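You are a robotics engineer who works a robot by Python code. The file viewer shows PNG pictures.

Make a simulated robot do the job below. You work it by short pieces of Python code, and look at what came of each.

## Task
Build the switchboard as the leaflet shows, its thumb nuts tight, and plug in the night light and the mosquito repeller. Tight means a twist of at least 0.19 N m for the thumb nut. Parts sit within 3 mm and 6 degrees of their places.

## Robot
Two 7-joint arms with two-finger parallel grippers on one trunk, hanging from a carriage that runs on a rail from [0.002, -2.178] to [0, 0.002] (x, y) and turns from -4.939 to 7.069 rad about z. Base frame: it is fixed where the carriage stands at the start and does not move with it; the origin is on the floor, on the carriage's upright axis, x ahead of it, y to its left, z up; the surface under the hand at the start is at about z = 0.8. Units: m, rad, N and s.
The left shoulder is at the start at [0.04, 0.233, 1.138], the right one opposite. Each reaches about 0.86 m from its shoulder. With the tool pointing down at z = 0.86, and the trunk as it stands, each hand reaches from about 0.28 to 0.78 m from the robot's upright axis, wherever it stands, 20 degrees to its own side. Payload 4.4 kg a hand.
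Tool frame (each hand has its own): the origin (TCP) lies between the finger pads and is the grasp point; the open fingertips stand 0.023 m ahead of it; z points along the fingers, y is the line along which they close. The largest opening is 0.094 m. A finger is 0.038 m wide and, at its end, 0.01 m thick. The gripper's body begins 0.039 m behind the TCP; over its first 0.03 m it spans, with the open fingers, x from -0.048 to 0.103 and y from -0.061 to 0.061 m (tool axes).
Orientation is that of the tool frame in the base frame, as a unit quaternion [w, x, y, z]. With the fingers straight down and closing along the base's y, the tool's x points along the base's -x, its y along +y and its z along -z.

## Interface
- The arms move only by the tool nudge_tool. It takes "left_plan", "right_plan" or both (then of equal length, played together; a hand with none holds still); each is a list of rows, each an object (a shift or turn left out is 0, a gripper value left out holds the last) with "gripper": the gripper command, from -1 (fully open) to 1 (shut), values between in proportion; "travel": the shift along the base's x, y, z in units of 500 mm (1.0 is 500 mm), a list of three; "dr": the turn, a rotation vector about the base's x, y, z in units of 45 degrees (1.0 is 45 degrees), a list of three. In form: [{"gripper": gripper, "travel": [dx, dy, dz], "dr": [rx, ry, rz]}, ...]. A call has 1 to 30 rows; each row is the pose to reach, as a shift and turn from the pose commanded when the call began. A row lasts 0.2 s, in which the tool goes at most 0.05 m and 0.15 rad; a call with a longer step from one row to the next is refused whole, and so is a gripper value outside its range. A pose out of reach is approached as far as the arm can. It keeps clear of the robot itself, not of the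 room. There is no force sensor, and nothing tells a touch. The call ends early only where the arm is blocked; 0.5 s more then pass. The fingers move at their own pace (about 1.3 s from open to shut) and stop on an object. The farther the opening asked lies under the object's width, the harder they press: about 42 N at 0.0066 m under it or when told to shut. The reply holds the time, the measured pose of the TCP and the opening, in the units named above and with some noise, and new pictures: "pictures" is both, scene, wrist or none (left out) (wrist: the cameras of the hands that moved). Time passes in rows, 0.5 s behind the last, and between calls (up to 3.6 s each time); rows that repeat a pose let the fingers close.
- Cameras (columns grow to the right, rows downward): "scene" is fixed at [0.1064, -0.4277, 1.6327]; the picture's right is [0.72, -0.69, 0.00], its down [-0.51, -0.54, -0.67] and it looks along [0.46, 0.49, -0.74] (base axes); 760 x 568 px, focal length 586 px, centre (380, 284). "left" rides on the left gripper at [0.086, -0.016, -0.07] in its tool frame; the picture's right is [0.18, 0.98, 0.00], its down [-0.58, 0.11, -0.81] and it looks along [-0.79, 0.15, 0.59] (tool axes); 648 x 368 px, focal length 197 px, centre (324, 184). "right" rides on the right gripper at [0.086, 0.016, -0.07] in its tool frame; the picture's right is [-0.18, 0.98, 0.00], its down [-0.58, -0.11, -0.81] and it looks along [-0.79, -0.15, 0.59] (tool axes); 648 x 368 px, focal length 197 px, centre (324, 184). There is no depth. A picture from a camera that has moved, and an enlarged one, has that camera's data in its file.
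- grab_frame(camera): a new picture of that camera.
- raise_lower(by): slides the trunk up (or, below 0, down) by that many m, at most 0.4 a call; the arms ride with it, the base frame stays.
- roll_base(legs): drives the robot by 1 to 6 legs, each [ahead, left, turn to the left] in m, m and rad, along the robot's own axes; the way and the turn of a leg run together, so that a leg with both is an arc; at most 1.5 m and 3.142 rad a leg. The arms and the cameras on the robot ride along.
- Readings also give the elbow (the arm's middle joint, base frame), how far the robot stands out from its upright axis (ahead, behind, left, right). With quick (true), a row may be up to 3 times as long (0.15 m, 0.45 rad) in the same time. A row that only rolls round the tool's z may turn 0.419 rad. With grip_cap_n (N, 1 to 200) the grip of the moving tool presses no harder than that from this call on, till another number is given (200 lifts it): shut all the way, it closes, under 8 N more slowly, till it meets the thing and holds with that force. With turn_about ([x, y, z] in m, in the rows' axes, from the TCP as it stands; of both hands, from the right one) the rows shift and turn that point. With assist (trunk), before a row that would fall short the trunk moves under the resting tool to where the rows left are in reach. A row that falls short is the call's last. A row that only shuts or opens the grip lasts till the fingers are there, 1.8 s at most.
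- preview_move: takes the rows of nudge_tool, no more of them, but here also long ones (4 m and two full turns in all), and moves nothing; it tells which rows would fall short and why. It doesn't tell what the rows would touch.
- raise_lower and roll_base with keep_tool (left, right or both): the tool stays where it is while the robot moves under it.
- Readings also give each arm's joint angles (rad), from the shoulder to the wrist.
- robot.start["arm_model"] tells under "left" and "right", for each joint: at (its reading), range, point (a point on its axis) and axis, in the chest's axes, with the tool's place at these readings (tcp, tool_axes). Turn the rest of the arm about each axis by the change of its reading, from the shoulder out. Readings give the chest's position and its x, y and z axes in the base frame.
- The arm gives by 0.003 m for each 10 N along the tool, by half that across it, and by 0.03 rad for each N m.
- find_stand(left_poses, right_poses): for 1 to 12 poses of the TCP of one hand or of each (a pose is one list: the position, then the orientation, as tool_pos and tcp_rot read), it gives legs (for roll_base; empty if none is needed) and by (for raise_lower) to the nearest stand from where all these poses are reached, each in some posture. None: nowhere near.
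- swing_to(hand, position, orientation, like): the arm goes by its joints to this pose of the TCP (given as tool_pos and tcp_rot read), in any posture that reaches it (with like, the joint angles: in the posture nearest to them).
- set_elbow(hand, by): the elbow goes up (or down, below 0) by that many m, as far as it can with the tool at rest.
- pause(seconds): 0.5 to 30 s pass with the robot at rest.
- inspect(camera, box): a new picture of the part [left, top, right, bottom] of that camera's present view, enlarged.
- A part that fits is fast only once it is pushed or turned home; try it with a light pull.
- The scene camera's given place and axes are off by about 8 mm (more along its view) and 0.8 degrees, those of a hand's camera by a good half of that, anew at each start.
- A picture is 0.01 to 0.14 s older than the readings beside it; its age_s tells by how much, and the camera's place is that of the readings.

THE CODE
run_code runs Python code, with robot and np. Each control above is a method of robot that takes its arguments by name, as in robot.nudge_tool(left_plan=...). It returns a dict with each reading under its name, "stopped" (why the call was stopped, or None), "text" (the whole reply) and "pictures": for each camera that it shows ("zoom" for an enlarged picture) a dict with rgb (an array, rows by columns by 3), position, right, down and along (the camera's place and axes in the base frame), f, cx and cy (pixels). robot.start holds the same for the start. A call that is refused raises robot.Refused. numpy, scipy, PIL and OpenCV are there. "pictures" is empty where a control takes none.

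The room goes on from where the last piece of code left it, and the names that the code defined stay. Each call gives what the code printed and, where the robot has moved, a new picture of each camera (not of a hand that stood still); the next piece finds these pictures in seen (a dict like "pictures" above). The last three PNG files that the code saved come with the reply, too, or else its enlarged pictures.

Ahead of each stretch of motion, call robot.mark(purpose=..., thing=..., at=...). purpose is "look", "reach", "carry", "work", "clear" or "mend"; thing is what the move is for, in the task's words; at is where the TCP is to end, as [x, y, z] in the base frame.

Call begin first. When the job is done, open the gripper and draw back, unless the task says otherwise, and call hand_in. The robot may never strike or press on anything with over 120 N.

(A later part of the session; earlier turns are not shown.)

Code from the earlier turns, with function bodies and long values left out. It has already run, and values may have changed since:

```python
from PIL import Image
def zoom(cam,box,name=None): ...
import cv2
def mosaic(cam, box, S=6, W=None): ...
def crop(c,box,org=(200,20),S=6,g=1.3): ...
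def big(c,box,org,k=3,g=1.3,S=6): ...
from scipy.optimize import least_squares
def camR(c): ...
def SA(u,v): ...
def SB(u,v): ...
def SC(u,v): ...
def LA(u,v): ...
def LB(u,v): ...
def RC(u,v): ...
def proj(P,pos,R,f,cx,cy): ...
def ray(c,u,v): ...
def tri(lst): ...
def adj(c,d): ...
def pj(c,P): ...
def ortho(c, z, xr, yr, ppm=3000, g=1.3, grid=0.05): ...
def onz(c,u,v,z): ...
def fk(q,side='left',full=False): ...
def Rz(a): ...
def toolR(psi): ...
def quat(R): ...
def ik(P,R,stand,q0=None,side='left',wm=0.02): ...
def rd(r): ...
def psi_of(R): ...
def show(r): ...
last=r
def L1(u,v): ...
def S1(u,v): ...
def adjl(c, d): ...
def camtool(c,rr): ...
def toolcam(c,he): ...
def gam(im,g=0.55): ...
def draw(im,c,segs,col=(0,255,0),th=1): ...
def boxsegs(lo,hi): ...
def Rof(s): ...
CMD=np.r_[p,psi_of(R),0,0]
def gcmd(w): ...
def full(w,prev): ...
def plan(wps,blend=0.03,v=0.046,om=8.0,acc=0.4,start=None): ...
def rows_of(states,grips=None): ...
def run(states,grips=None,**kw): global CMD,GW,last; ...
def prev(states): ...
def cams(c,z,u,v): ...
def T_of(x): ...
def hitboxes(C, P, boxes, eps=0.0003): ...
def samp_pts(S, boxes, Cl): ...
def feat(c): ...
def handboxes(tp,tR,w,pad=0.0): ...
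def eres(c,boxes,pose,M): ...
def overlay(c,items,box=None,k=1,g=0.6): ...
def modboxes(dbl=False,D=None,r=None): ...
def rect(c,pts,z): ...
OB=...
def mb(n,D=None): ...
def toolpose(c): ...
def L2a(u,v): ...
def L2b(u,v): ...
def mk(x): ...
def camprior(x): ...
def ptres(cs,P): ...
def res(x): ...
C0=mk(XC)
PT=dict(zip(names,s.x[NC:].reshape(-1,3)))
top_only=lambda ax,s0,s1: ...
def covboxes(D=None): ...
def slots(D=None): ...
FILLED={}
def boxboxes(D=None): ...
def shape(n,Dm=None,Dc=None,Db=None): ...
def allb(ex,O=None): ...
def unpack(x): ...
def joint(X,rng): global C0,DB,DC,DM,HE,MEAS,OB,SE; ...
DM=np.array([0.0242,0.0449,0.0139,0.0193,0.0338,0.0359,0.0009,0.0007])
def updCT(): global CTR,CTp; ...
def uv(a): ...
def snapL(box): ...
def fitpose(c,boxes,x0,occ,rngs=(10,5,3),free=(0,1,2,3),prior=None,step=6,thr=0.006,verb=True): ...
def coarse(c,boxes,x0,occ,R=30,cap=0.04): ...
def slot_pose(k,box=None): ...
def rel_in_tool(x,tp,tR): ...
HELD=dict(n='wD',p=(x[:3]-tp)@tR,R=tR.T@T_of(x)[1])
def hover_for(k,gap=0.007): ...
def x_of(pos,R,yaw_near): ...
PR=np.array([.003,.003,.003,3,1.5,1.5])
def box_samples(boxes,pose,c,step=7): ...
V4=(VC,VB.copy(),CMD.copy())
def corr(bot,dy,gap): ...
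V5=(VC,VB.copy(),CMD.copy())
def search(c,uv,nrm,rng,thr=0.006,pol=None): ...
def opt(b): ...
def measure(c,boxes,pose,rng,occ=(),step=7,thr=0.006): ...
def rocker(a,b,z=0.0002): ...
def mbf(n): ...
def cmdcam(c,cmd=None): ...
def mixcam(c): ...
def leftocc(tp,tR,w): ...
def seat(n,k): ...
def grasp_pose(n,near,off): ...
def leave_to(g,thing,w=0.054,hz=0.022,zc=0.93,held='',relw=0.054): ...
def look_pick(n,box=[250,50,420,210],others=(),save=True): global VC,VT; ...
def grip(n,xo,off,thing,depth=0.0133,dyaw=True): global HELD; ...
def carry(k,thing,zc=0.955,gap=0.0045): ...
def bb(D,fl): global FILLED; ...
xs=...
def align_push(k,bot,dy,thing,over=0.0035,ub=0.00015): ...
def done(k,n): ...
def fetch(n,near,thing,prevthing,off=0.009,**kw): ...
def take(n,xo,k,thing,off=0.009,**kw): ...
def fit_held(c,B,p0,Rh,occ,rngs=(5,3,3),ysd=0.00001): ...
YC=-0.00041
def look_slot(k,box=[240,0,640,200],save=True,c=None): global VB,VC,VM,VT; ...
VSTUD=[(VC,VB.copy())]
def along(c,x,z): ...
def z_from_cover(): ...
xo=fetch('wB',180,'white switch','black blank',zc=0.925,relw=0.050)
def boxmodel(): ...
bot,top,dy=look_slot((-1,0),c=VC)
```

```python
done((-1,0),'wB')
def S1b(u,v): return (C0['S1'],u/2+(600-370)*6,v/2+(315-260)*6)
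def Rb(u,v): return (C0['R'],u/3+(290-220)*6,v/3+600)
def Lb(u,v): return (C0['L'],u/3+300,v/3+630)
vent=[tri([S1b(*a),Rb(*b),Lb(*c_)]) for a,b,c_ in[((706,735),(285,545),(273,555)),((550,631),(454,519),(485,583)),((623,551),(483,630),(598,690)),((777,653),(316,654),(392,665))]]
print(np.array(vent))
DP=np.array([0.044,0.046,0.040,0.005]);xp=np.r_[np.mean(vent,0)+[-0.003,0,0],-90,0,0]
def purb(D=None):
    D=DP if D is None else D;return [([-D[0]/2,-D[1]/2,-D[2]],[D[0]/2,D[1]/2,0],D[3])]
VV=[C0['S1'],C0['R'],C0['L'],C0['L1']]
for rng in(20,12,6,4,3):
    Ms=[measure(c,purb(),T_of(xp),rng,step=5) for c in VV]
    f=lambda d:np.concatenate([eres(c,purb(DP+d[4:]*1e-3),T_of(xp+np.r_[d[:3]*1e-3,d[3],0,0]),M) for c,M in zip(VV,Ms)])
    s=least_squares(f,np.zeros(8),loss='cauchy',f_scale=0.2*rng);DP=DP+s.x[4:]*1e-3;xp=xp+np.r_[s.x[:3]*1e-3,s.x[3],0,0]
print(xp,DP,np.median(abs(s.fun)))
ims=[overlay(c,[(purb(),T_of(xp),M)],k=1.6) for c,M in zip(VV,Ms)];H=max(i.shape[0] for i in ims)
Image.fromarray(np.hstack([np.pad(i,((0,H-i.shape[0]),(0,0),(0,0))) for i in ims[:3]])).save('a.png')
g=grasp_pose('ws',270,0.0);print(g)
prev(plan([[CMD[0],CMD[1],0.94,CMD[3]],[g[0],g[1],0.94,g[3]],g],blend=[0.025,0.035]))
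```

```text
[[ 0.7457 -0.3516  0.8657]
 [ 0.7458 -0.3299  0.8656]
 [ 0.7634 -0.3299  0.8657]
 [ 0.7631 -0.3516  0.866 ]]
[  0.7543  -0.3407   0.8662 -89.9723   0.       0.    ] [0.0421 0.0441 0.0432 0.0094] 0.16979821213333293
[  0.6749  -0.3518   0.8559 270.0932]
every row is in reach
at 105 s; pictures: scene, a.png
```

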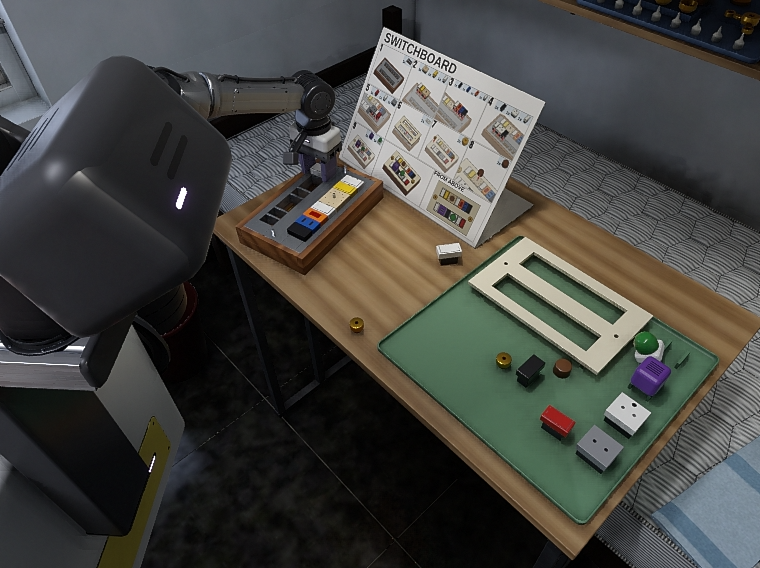

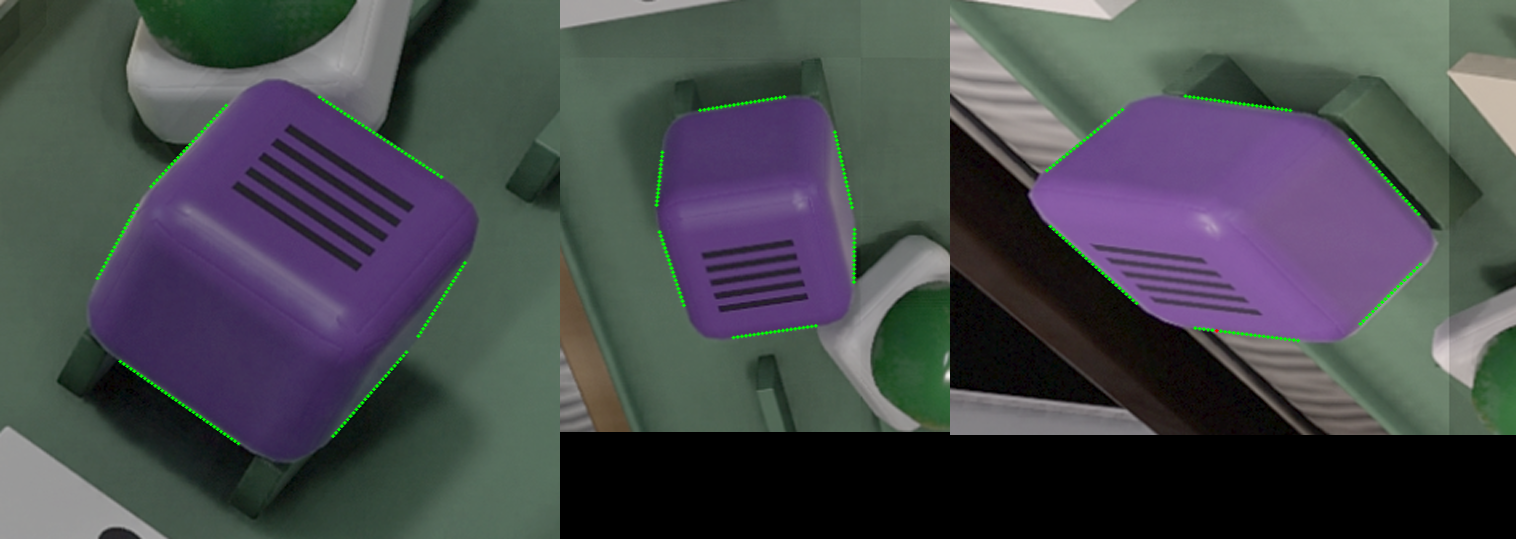

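```python
XP=xp.copy()
g=grasp_pose('ws',270,0.0);r=leave_to(g,'white socket',held='white switch',zc=0.935)
xo=look_pick('ws',box=[100,40,420,240]);VWS=(VC,xo.copy())
Image.fromarray(gam(big(VC,[100,70,270,240],(100,40),k=1.2,g=1),0.6)).save('b.png')
```

```text
rows 1 t 105.4 stop None pos [0.6919 0.4061 0.8818] err mm [-2.3 -0.1  0.9] rot mrad [-2.  -0.2 -0.1] w 0.0535 q [1.485, 1.948, -1.854, 1.271, 1.717, -1.234, 0.342] cz 1.1462
rows 21 t 110.1 stop None pos [ 0.6746 -0.3546  0.8791] err mm [-0.3 -2.8  1.2] rot mrad [-1.4  4.2 -0.2] w 0.0535 q [1.389, 0.504, -1.534, 0.93, 1.477, -1.438, 2.813] cz 1.1482
  fit n=290 med 0.28 inl 0.92 sd [0.01 0.03 0.04 0.04]
ws shift [ 1.13 -0.58 -0.89 -0.  ] in tool [ 0.59 -1.31 35.39] yaw rel -0.00
at 110 s; pictures: scene, left, a.png, b.png
```

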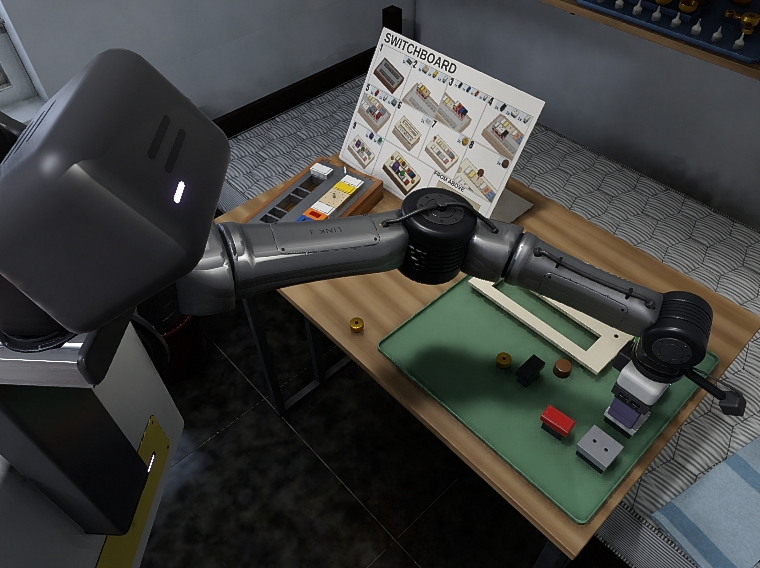

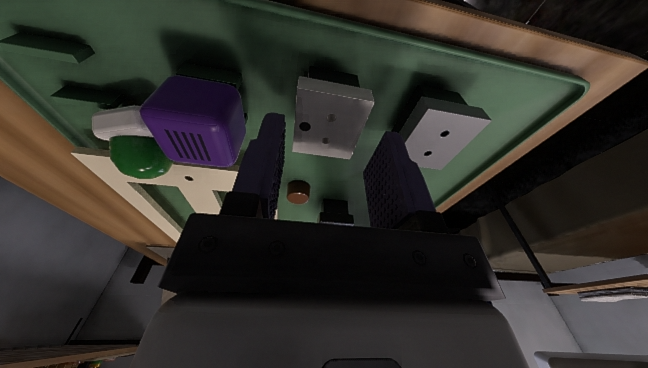

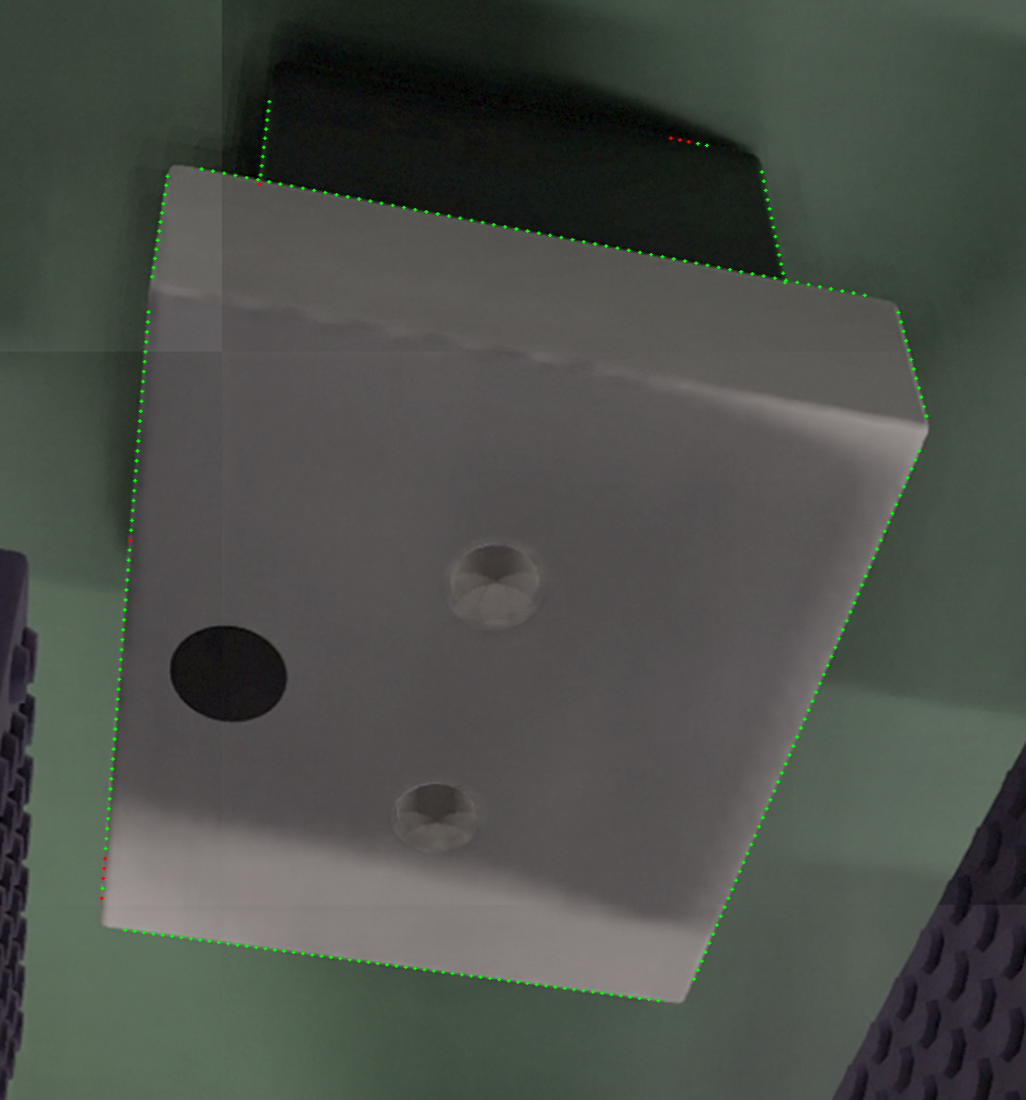

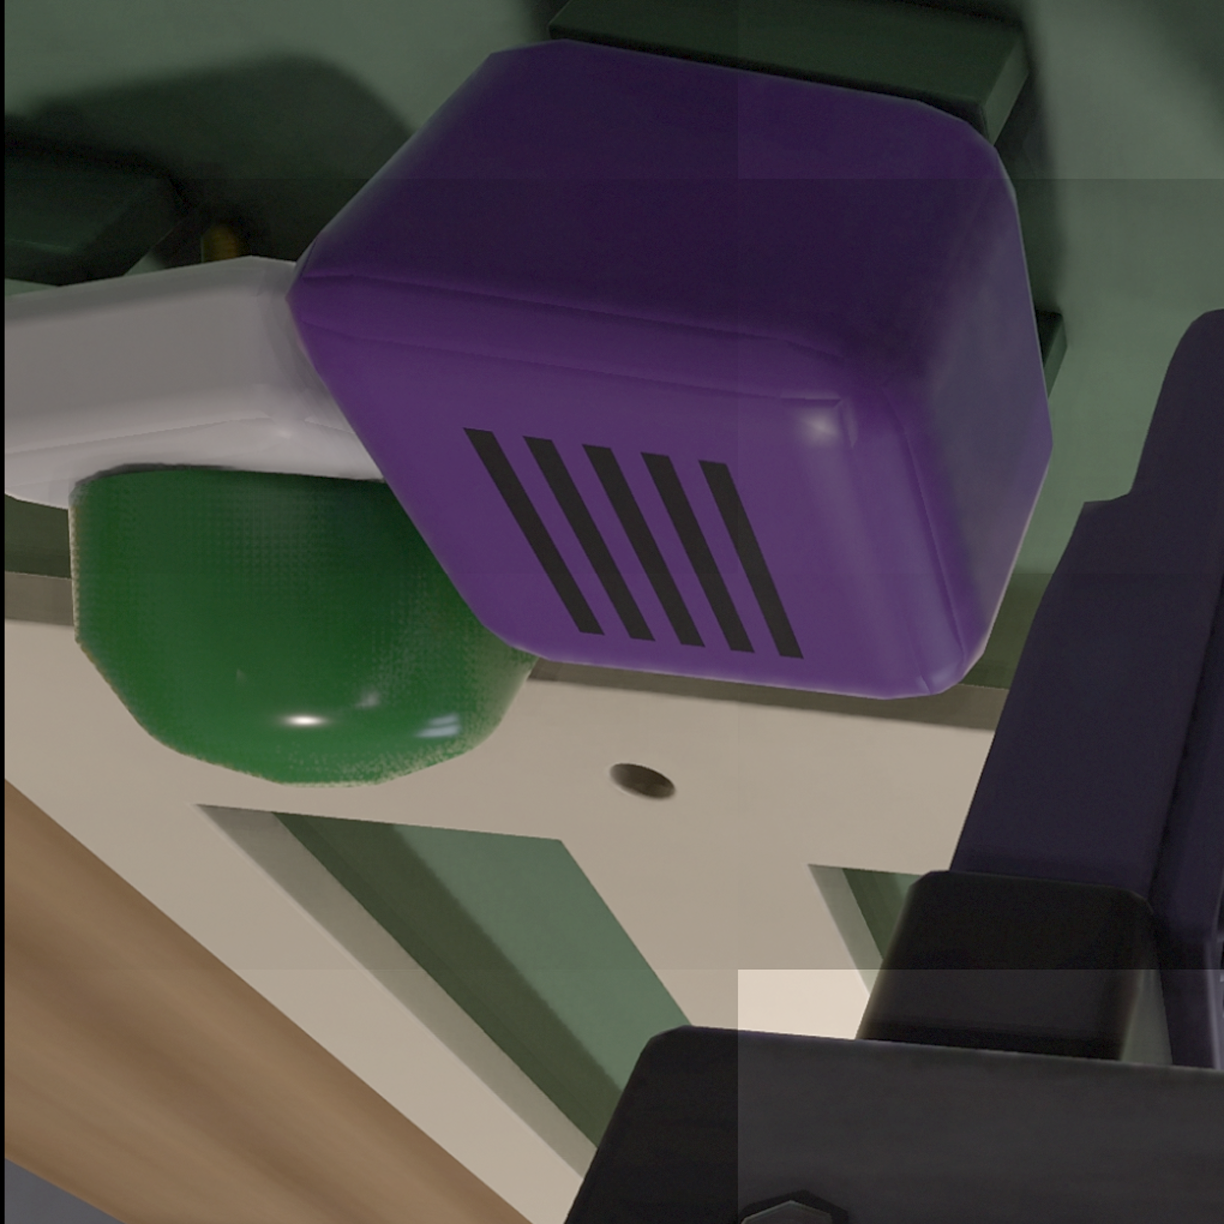

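```python
VWS2=(mixcam(snapL([0,10,260,220])),xo.copy())
def align_push(k,bot,dy,thing,over=0.0035,ub=0.0):
    for it in range(3):
        e=bot-[ub,0,0]
        if max(abs(e[0]),abs(e[1]))<0.00055 and abs(dy)<0.7: break
        h=corr(e*[0.8,0.8,1],dy if abs(dy)>0.35 else 0,min(bot[2],0.002))
        run(plan([h],v=0.005,acc=0.7));bot,top,dy=look_slot(k,save=False)
    else: print('not aligned');return False
    h=full(corr(e*[0.7,0.7,1],0,bot[2]-0.0008),CMD);z=CMD[2]-bot[2]-0.022-over
    robot.mark(purpose='work',thing=thing,at=[float(h[0]),float(h[1]),float(z+over)])
    st=[h]+plan([[h[0],h[1],z]],v=0.007,acc=0.6,start=h)
    st+=[st[-1],st[-1]]+plan([[h[0],h[1],z+over+0.0025]],v=0.006,acc=1,start=st[-1])
    run(st);bot,top,dy=look_slot(k,save=False);o=int(VC['cx'])-404
    Image.fromarray(gam(VC['rgb'][300:1200,o:o+900],0.55)).save('a.png')
    return top
bot,top,dy=take('ws',xo,(-1,1),'white socket',off=0.0,zc=0.957)
```

```text
rows 5 t 112.4 stop None pos [ 0.6759 -0.352   0.8567] err mm [0.3 0.4 0.9] rot mrad [-0.   5.7 -0.1] w 0.0446 q [1.377, 0.489, -1.578, 0.895, 1.501, -1.391, 2.798] cz 1.1466
rows 22 t 117.3 stop None pos [0.6651 0.401  0.9053] err mm [-1.2  1.4  0.2] rot mrad [ 0.   0.  -2.7] w 0.0446 q [1.525, 2.049, -1.789, 1.422, 1.63, -1.319, 0.41] cz 1.1467
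  held n=279 med 0.49 inl 0.81
  fit n=850 med 0.75 inl 0.60 sd [0.02 0.01 0.03 0.02 0.02 0.02]
box [  0.6273   0.3479   0.8528 193.4607   0.0238   0.1996] moved [ 0.26 -0.73  1.23 -0.02]
held in tool [ 0.73 -0.4  12.07] was [-0.   -0.41 13.3 ]
bottom off mm [ 0.78 -0.81  4.49] top off [ 0.94 -0.85 40.39] yaw off -0.12
at 117 s; pictures: scene, left, a.png
```

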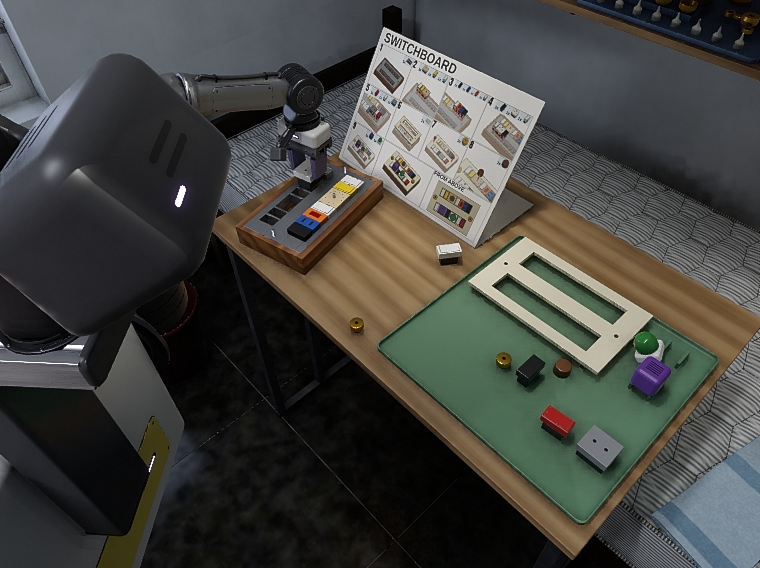

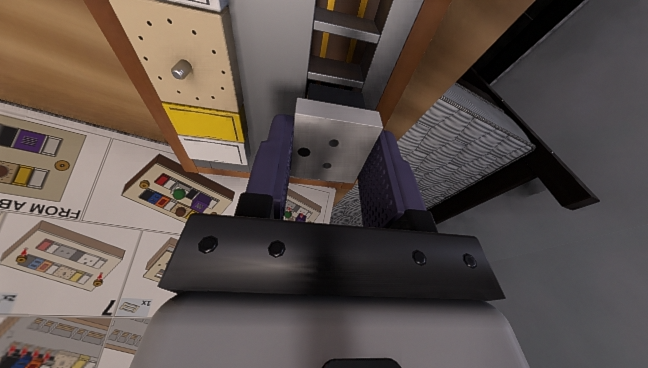

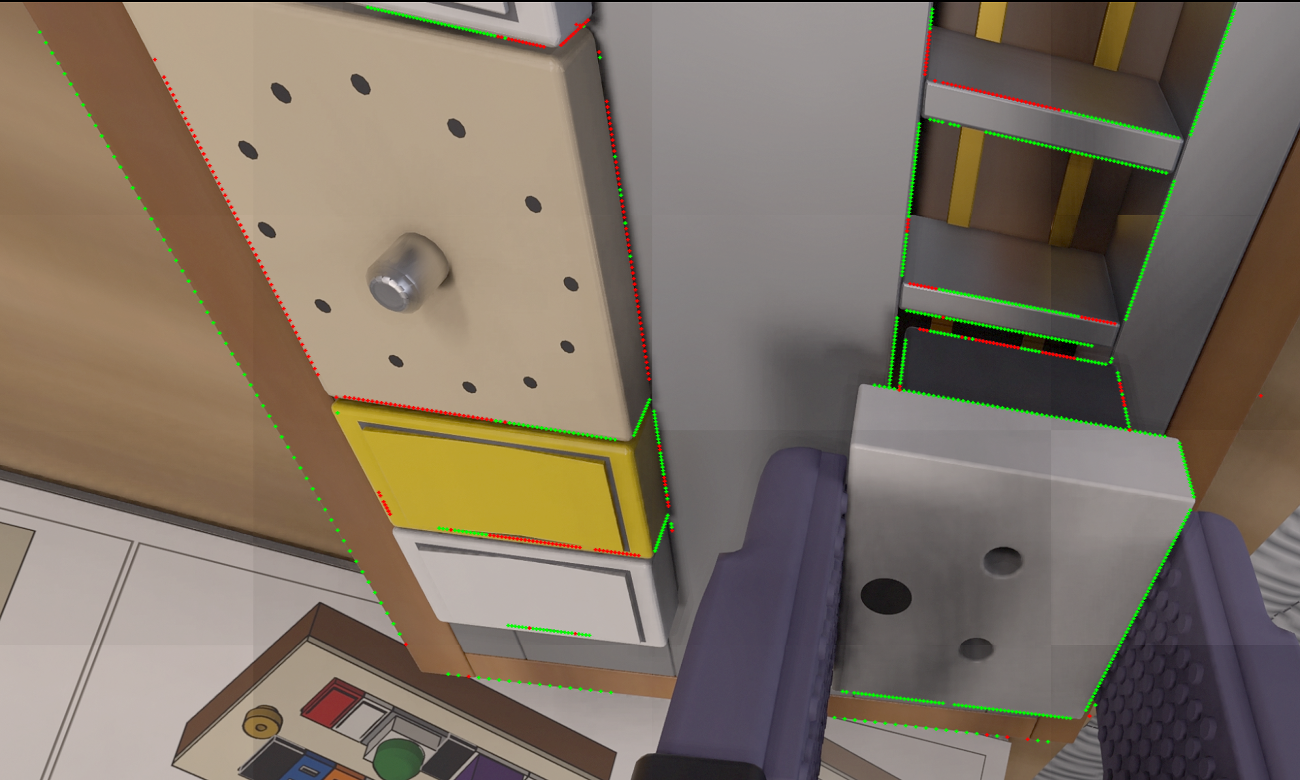

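```python
tp,tR=VT;occ=handboxes(tp,tR,0.0446,-0.0005)
x,M=fitpose(VC,mb('ws'),VM,occ,rngs=(6,4,3),free=range(3));print((x[:3]-tp)@tR*1e3)
x,M=fitpose(VC,mb('ws'),x,occ,rngs=(4,3),free=range(6),prior=PR);print((x[:3]-tp)@tR*1e3,x[3:],VM[3:])
occ2=occ+[(*T_of(x),b[0],b[1]) for b in mb('ws')]
for dz in(-0.001,0,0.001):
    y0=VB.copy();d=(slot_pose((-1,2),VB)[0]-VC['position']);y0[:3]+=d/abs(d[2])*dz;y0[4:]=[-0.05,0.08]
    y,Mb=fitpose(VC,boxmodel(),y0,occ2,rngs=(8,5,3),free=range(4));pb,Rb=T_of(y);pm,Rm=T_of(x);u,v,w=slots()[(-1,1)]
    print(y,((pm+Rm@[0,0,-DM[5]]-pb)@Rb-[u,v,0])*1e3)
Image.fromarray(cv2.resize(gam(VC['rgb'][300:900,1450:2150],0.55),None,fx=1.8,fy=1.8,interpolation=cv2.INTER_CUBIC)).save('a.png')
```

```text
fit n=353 med 0.55 inl 0.76 sd [0.02 0.02 0.03]
[ 0.7327 -0.3956 12.0709]
  fit n=354 med 0.35 inl 0.81 sd [0.02 0.02 0.03 0.04 0.05 0.04]
[ 0.8653 -0.4428 11.8293] [193.3137  -0.4476   0.3483] [193.3449   0.0317  -0.0694]
  fit n=825 med 0.65 inl 0.64 sd [0.01 0.01 0.02 0.02]
[  0.6274   0.3479   0.8526 193.4237  -0.05     0.08  ] [ 1.3042 -0.5082  4.9021]
  fit n=817 med 0.64 inl 0.64 sd [0.01 0.01 0.02 0.02]
[  0.6274   0.3479   0.8526 193.4229  -0.05     0.08  ] [ 1.3055 -0.5087  4.9061]
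  fit n=835 med 0.66 inl 0.63 sd [0.01 0.01 0.02 0.02]
[  0.6274   0.3479   0.8526 193.4202  -0.05     0.08  ] [ 1.3078 -0.5164  4.9143]
at 117 s; pictures: a.png
```

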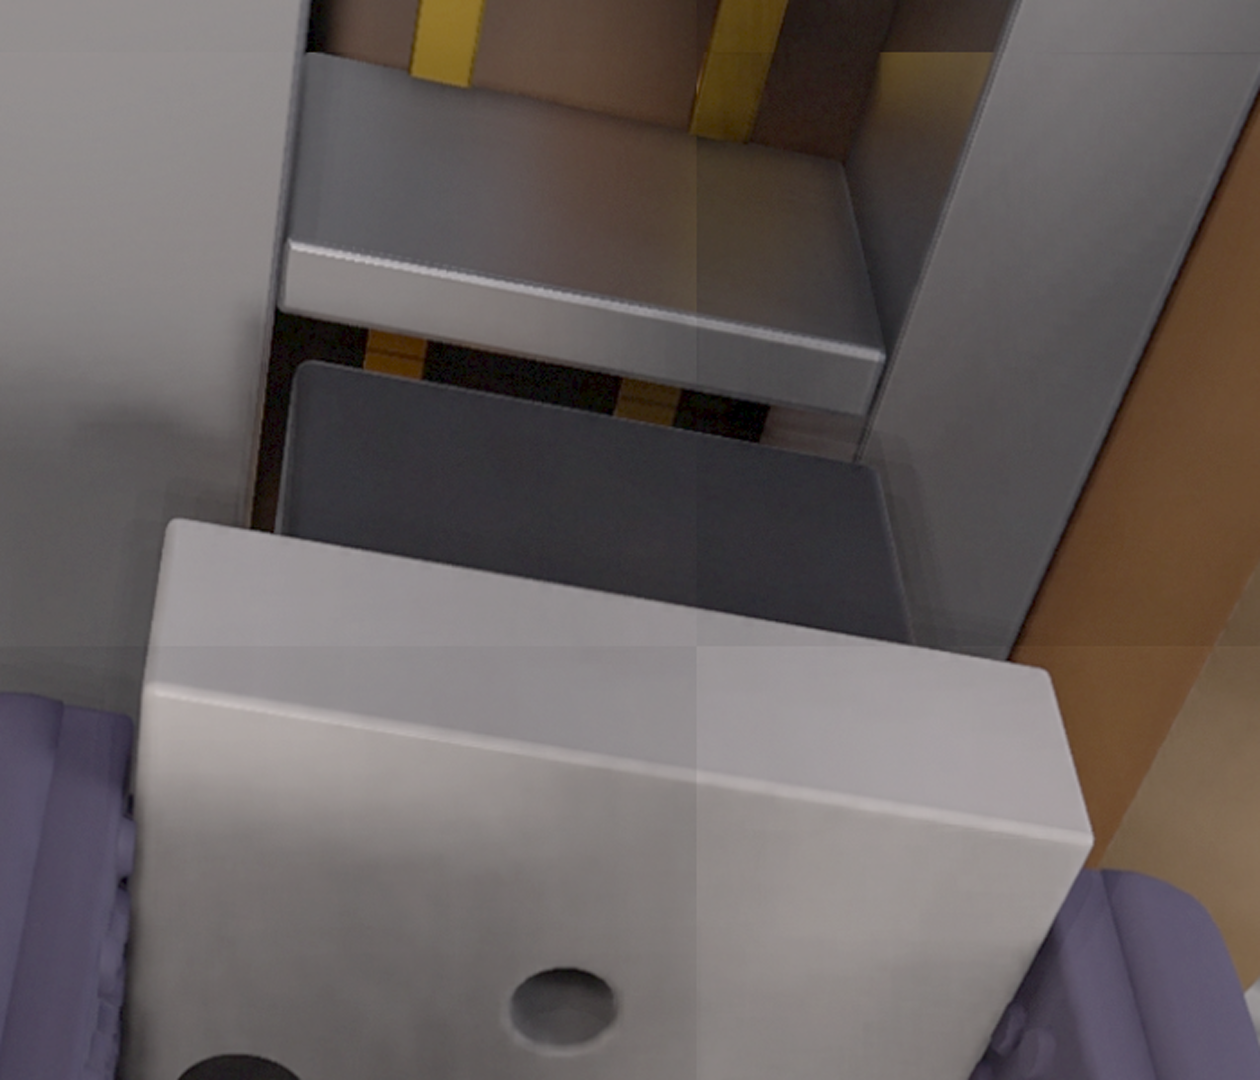

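```python
top=align_push((-1,1),bot,dy,'white socket',ub=-0.00025)
```

```text
rows 2 t 117.9 stop None pos [0.6661 0.3995 0.9034] err mm [-1.1  0.4  0.8] rot mrad [ 0.   0.  -2.7] w 0.0446 q [1.525, 2.046, -1.794, 1.422, 1.63, -1.314, 0.414] cz 1.1467
  held n=275 med 0.52 inl 0.76
  fit n=719 med 0.34 inl 0.74 sd [0.01 0.01 0.03 0.02 0.02 0.02]
box [  0.6276   0.3491   0.8514 193.5801  -0.0279   0.0114] moved [ 0.56  0.46 -0.16  0.1 ]
held in tool [ 0.74 -0.4  12.06] was [-0.   -0.41 13.3 ]
bottom off mm [0.46 1.01 3.32] top off [ 0.5   1.06 39.22] yaw off -0.18
rows 2 t 118.6 stop None pos [0.6665 0.4002 0.9011] err mm [-1.1  0.2 -0.2] rot mrad [ 0.   0.  -2.7] w 0.0446 q [1.527, 2.042, -1.798, 1.417, 1.632, -1.311, 0.41] cz 1.1467
  held n=276 med 0.55 inl 0.76
  fit n=839 med 0.67 inl 0.63 sd [0.01 0.02 0.03 0.02 0.02 0.02]
box [  0.6275   0.3496   0.8514 193.4988  -0.1377   0.0725] moved [ 0.44  0.95 -0.13  0.02]
held in tool [ 0.75 -0.4  12.06] was [-0.   -0.41 13.3 ]
bottom off mm [-0.05  0.68  2.11] top off [ 0.04  0.75 38.01] yaw off -0.12
rows 1 t 119.1 stop None pos [0.6672 0.4008 0.9017] err mm [-0.4  0.2  0.5] rot mrad [ 0.   0.  -2.7] w 0.0446 q [1.527, 2.04, -1.799, 1.412, 1.634, -1.311, 0.407] cz 1.1467
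  held n=277 med 0.48 inl 0.81
  fit n=863 med 0.86 inl 0.56 sd [0.02 0.01 0.03 0.02 0.02 0.02]
box [  0.6268   0.3496   0.8521 193.5012   0.0981   0.2271] moved [-0.31  0.95  0.6   0.02]
held in tool [ 0.74 -0.4  12.06] was [-0.   -0.41 13.3 ]
bottom off mm [-0.96  0.25  1.16] top off [-0.79  0.19 37.06] yaw off -0.16
not aligned
at 119 s; pictures: scene, left, 860_zoom.png, 861_zoom.png, 862_zoom.png
```

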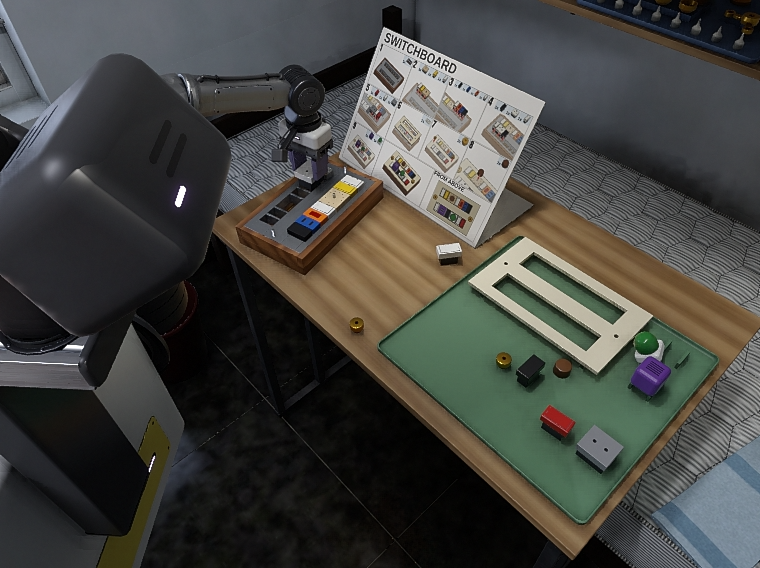

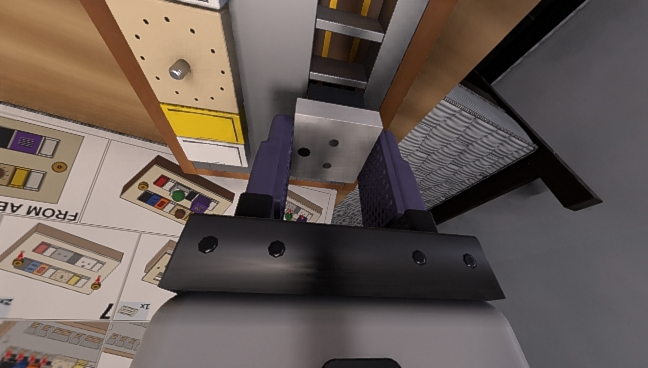

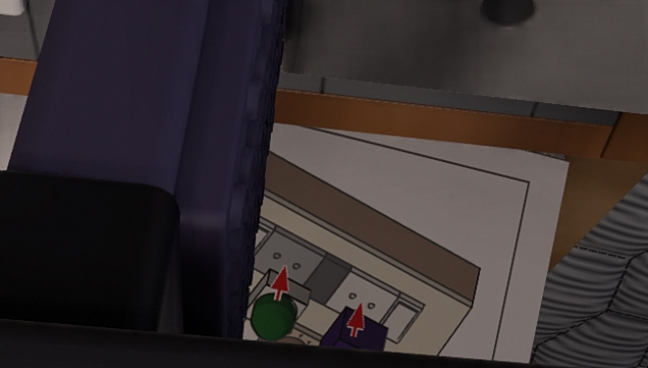

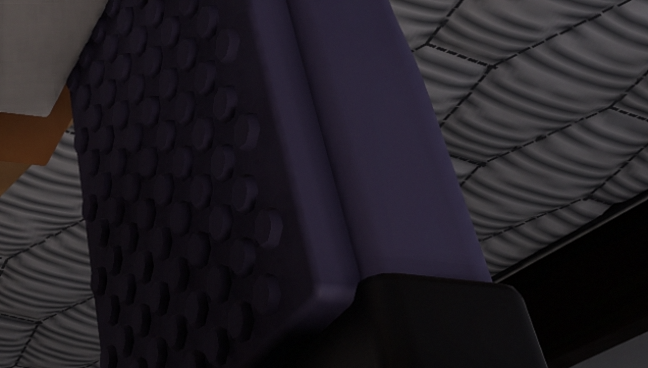

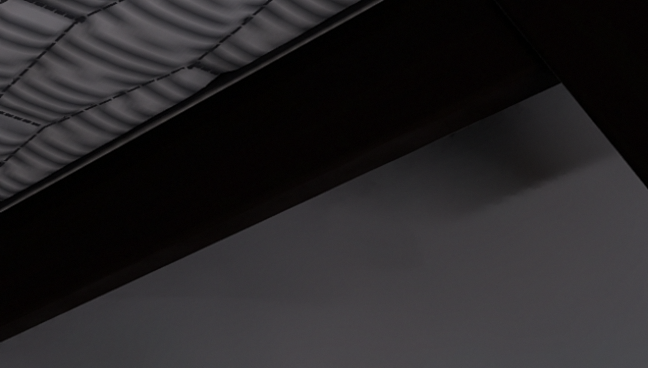

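```python
# frame border from earlier good views
def framebox(L,W): return ([-L/2,-W/2,-0.01],[L/2,W/2,0],0,{'ghost':1,'all':1,'pol':-1,'only':top_only})
VV=VSTUD[:3]+[(V4[0],xs[0]),(V5[0],xs[1])];FR=np.array([0.256,0.144])
for rng in(10,5,3):
    Ms=[measure(c,[framebox(*FR)],T_of(y),rng,handboxes(*toolpose(c),0.0437)+[(*toolpose(c),[-0.2,-0.024,0.01],[0.007,0.024,0.05])]) for c,y in VV]
    s=least_squares(lambda d:np.concatenate([eres(c,[framebox(*(d*1e-3))],T_of(y),M) for (c,y),M in zip(VV,Ms)]),FR*1e3,loss='cauchy');FR=s.x*1e-3;print(s.x,np.median(abs(s.fun)))
def boxmodel():
    B=boxboxes()+[framebox(*FR)]
    for k,n in FILLED.items():
        u,v,w=slots()[k];b=mb(n)[0];B.append((np.array(b[0])+[u,v,DM[2]],np.array(b[1])+[u,v,DM[2]],b[2],{'w':0.3}))
    return B
def cost(c,B,y,occ):
    M=measure(c,B,T_of(y),3,occ,6);r=eres(c,B,T_of(y),M)/M['w'];return float((M['w']*np.exp(-0.5*(r/0.8)**2)).sum())
def fit_box(c,B,y0,occ,verb=True):
    y0=y0.copy();y0[4:]=[-0.08,0.05];y0=coarse(c,B,y0,occ);tp,tR=toolpose(c);d=tp+tR@[0,0,0.05]-c['position'];d/=abs(d[2]);out=[]
    for dz in(-0.0008,0,0.0008):
        y=y0.copy();y[:3]+=d*dz
        y,_=fitpose(c,B,y,occ,rngs=(6,4),free=range(4),verb=False)
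        y,M=fitpose(c,B,y,occ,rngs=(3,2),free=range(6),prior=np.array([1,1,1,1e3,.012,.012]),verb=False);out.append((cost(c,B,y,occ),y,M))
    out.sort(key=lambda a:-a[0])
    if verb: print('  box scores',[(round(a[0]),round(a[1][2],4)) for a in out])
    return out[0][1:]
def look_slot(k,box=[40,0,450,200],save=True,c=None):
    global VC,VB,VM,VT
    if c is None:c=mixcam(snapL(box))
    VC=c;tp,tR=toolpose(c);VT=(tp,tR);w=last['left_width'];occ=handboxes(tp,tR,w,-0.0005);n=HELD['n']
    x0=coarse(c,mbf(n),x_of(tp+tR@HELD['p'],tR@HELD['R'],OB['box'][3]),occ,R=20);p0=(x0[:3]-tp)@tR;p0[1]=YC
    p,M=fit_held(c,mbf(n),p0,HELD['R'],occ+leftocc(tp,tR,w),rngs=(7,5,3,3))
    x=x_of(tp+tR@p,tR@HELD['R'],OB['box'][3])
    occ2=occ+[(*T_of(x),b[0],b[1]) for b in mb(n)];B=boxmodel()
    y,Mb=fit_box(c,B,OB['box'],occ2)
    VB,VM=y,x
    pb,Rb=T_of(y);pm,Rm=T_of(x);u,v,w=slots()[k]
    bot=(pm+Rm@[0,0,-DM[5]]-pb)@Rb-[u,v,0];top=(pm-pb)@Rb-[u,v,0];dy=(x[3]-y[3]+90)%180-90
    print('box',y,'moved',np.round((y-OB['box'])[:4]*[1e3,1e3,1e3,1],2))
    print('held in tool',np.round(p*1e3,2),'was',np.round(HELD['p']*1e3,2))
    print('bottom off mm',np.round(bot*1e3,2),'top off',np.round(top*1e3,2),'yaw off %.2f'%dy)
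    if save: Image.fromarray(overlay(c,[(mbf(n),T_of(x),M),(B,T_of(y),Mb)],k=None)).save('a.png')
    return bot,top,dy
bot,top,dy=look_slot((-1,1),c=VC)
```

```text
[255.6971 143.7321] 0.7972006922687565
[255.6996 143.7277] 0.8052973391827402
[255.6903 143.8435] 0.6517301047555468
  held n=277 med 0.48 inl 0.81
  box scores [(458, np.float64(0.8516)), (309, np.float64(0.8522)), (287, np.float64(0.8527))]
box [  0.627    0.3495   0.8516 193.482   -0.0846   0.0505] moved [-0.08  0.93  0.05  0.  ]
held in tool [ 0.74 -0.4  12.06] was [-0.   -0.41 13.3 ]
bottom off mm [-0.74  0.17  1.75] top off [-0.65  0.25 37.65] yaw off -0.14
at 119 s; pictures: a.png
```

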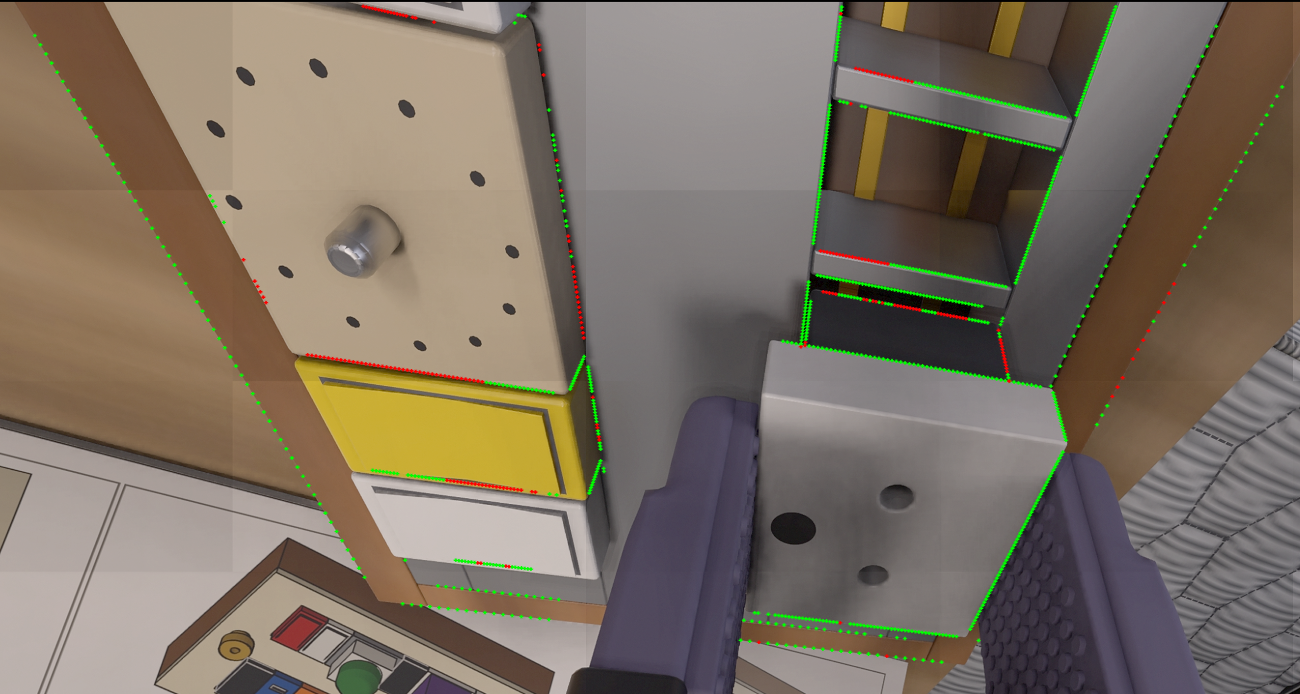

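```python
top=align_push((-1,1),bot,dy,'white socket',ub=-0.0002)
```

```text
rows 12 t 121.7 stop None pos [0.6661 0.4008 0.8786] err mm [-1.1  0.2 -1.3] rot mrad [ 4.2 -1.5 -0.7] w 0.0446 q [1.532, 2.025, -1.871, 1.396, 1.644, -1.244, 0.405] cz 1.1465
  held n=215 med 0.49 inl 0.83
  box scores [(473, np.float64(0.8539)), (473, np.float64(0.8539)), (318, np.float64(0.8551))]
box [  0.6272   0.3496   0.8539 193.5283  -0.1032   0.0319] moved [0.09 0.98 2.33 0.05]
held in tool [ 0.68 -0.41 12.06] was [-0.   -0.41 13.3 ]
bottom off mm [ -0.34  -0.04 -21.78] top off [-0.22  0.13 14.12] yaw off -0.10
at 122 s; pictures: scene, left, a.png
```

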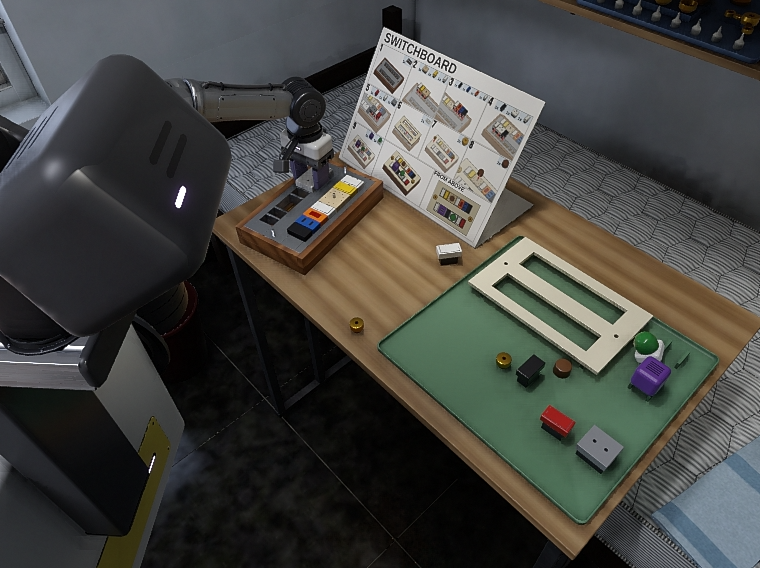

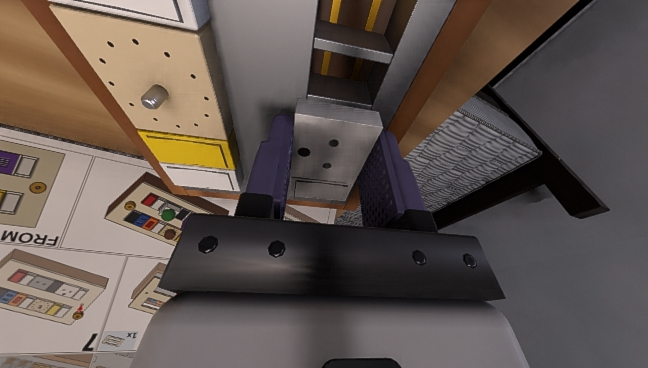

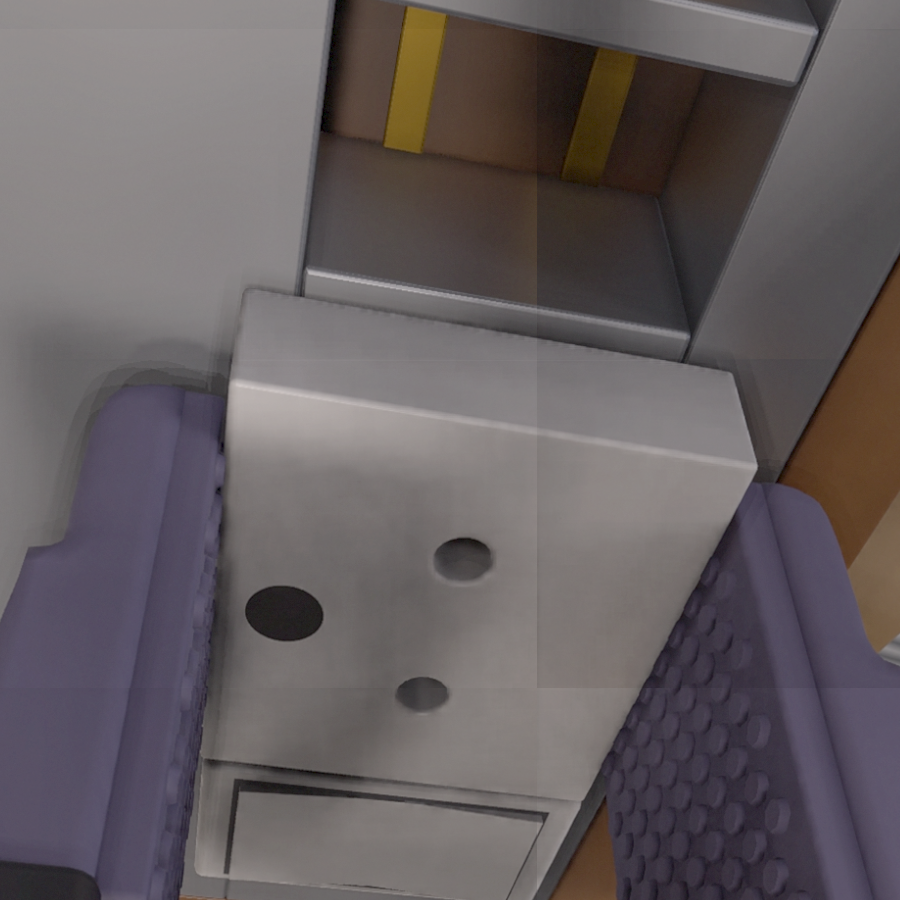

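```python
VSOCK={'ws':(VC,VB.copy(),VM.copy())}
kn=tri([(C0['S'],*SB(984,809)[1:]),(C0['R'],*RC(700,512)[1:]),(C0['L1'],*L1(669,738)[1:])]);print('knob top',kn,'nuts',PT['nut1'],PT['nut2'])
def hover_for(k,gap=0.007):
    p,yaw=slot_pose(k);R=toolR(yaw);top=p+[0,-0.0006,DM[5]+gap]
    return np.r_[top-R@HELD['p'],yaw]
done((-1,1),'ws')
xo=fetch('b2',90,'black blank','white socket',zc=0.93)
```

```text
knob top [ 0.6853 -0.2311  0.8272] nuts [0.5002 0.0705 0.8247] [ 0.6253 -0.1561  0.8287]
rows 1 t 122.5 stop None pos [0.6669 0.4011 0.8805] err mm [-0.3  0.5  0.6] rot mrad [ 2.2 -1.8 -0.7] w 0.0535 q [1.532, 2.026, -1.866, 1.4, 1.644, -1.25, 0.407] cz 1.1468
rows 18 t 126.6 stop None pos [ 0.636  -0.1935  0.8783] err mm [ 1.2 -0.4  0.6] rot mrad [ 1.4 -4.2  0. ] w 0.0535 q [1.422, 0.991, -1.663, 1.63, 1.471, -1.363, -0.105] cz 1.1478
  fit n=236 med 0.41 inl 0.88 sd [0.02 0.06 0.07 0.07]
b2 shift [ 0.06 -0.83 -0.71  0.25] in tool [-9.84 -0.11 35.21] yaw rel 0.24
at 127 s; pictures: scene, left, a.png
```

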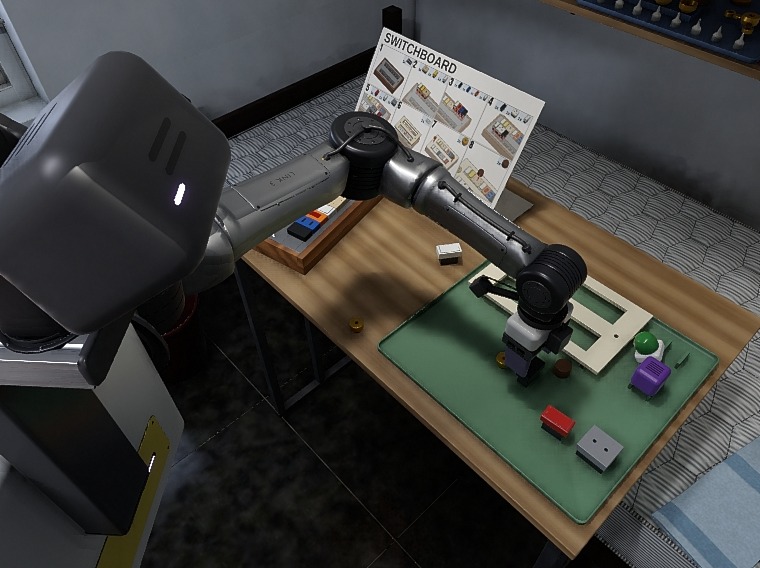

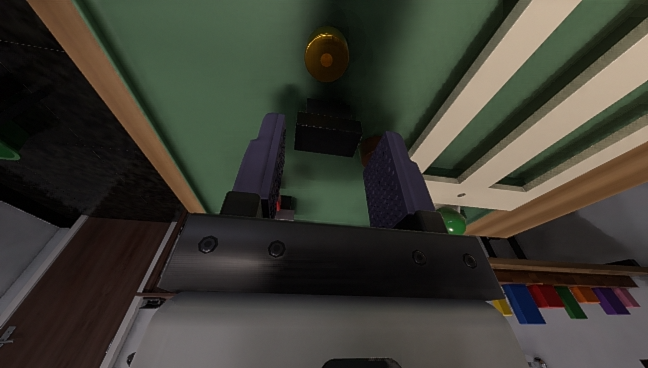

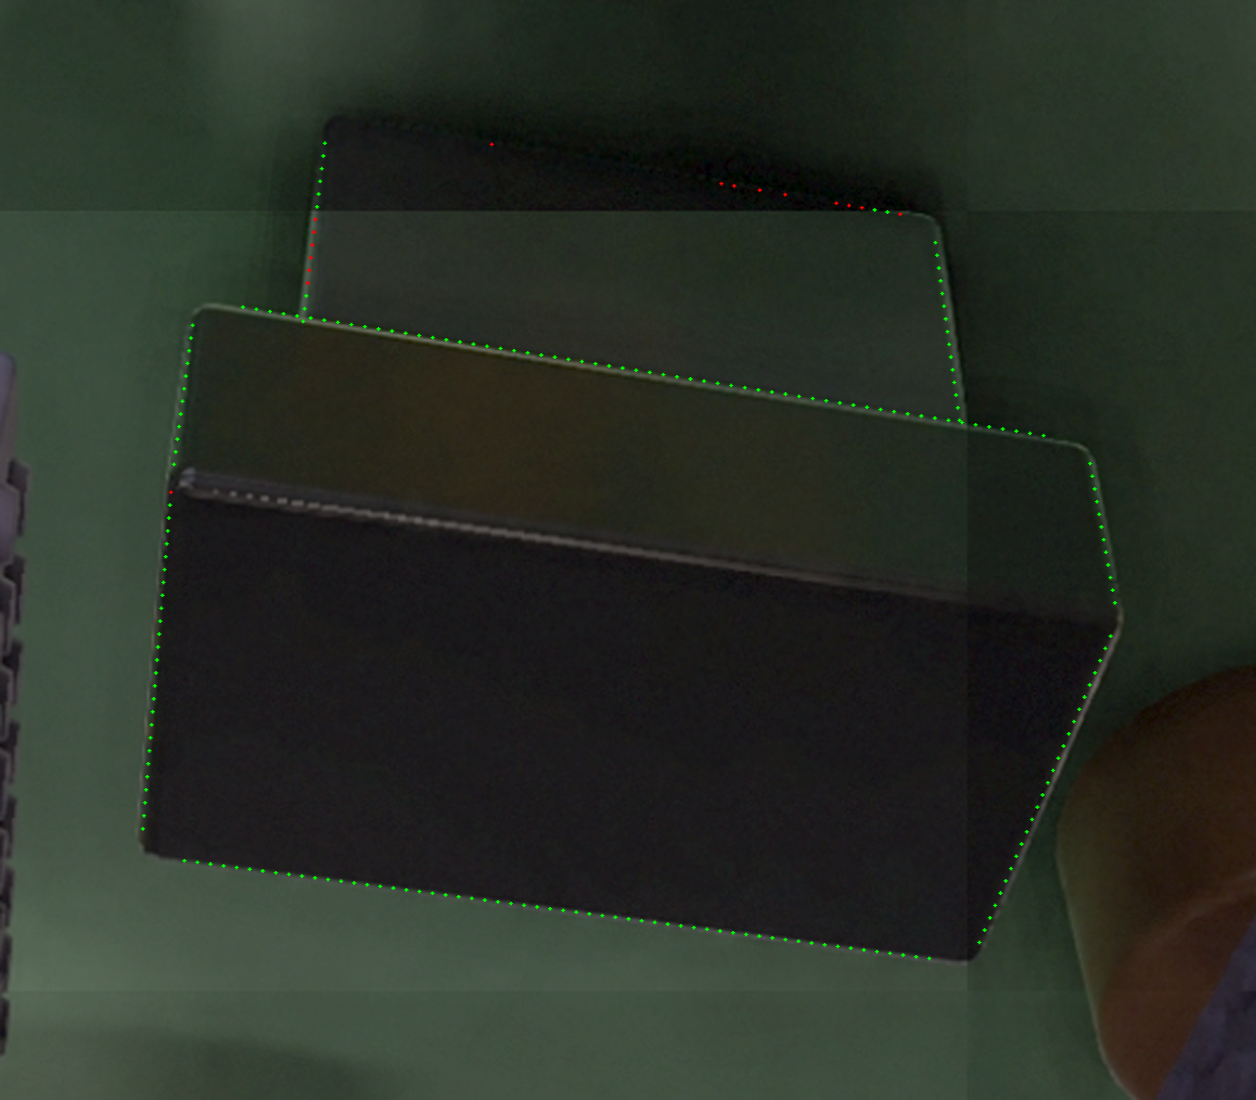

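```python
VN2=mixcam(snapL([270,10,380,110]))
xo=along(VC,xo,0.8439)
bot,top,dy=take('b2',xo,(-1,2),'black blank',zc=0.957)
```

```text
rows 5 t 128.8 stop None pos [ 0.6349 -0.1929  0.8577] err mm [-0.1 -0.2  0.5] rot mrad [ 2.8 -5.6 -2.7] w 0.0437 q [1.386, 0.981, -1.667, 1.611, 1.45, -1.328, -0.106] cz 1.1478
rows 19 t 133.1 stop None pos [0.6207 0.3899 0.9067] err mm [-0.4  0.8  1.5] rot mrad [ 5.5  4.7 -3.5] w 0.0437 q [1.536, 2.173, -1.752, 1.625, 1.576, -1.363, 0.496] cz 1.135
  held n=235 med 0.57 inl 0.66
  box scores [(482, np.float64(0.8504)), (481, np.float64(0.8504)), (481, np.float64(0.8504))]
box [  0.627    0.3486   0.8504 193.5947  -0.0867   0.0489] moved [-0.16 -1.04 -1.1   0.07]
held in tool [-9.54 -0.41 13.62] was [-9.   -0.41 13.3 ]
bottom off mm [-0.78 -0.67  5.25] top off [-0.78 -0.38 41.15] yaw off -0.25
at 133 s; pictures: scene, left, a.png
```

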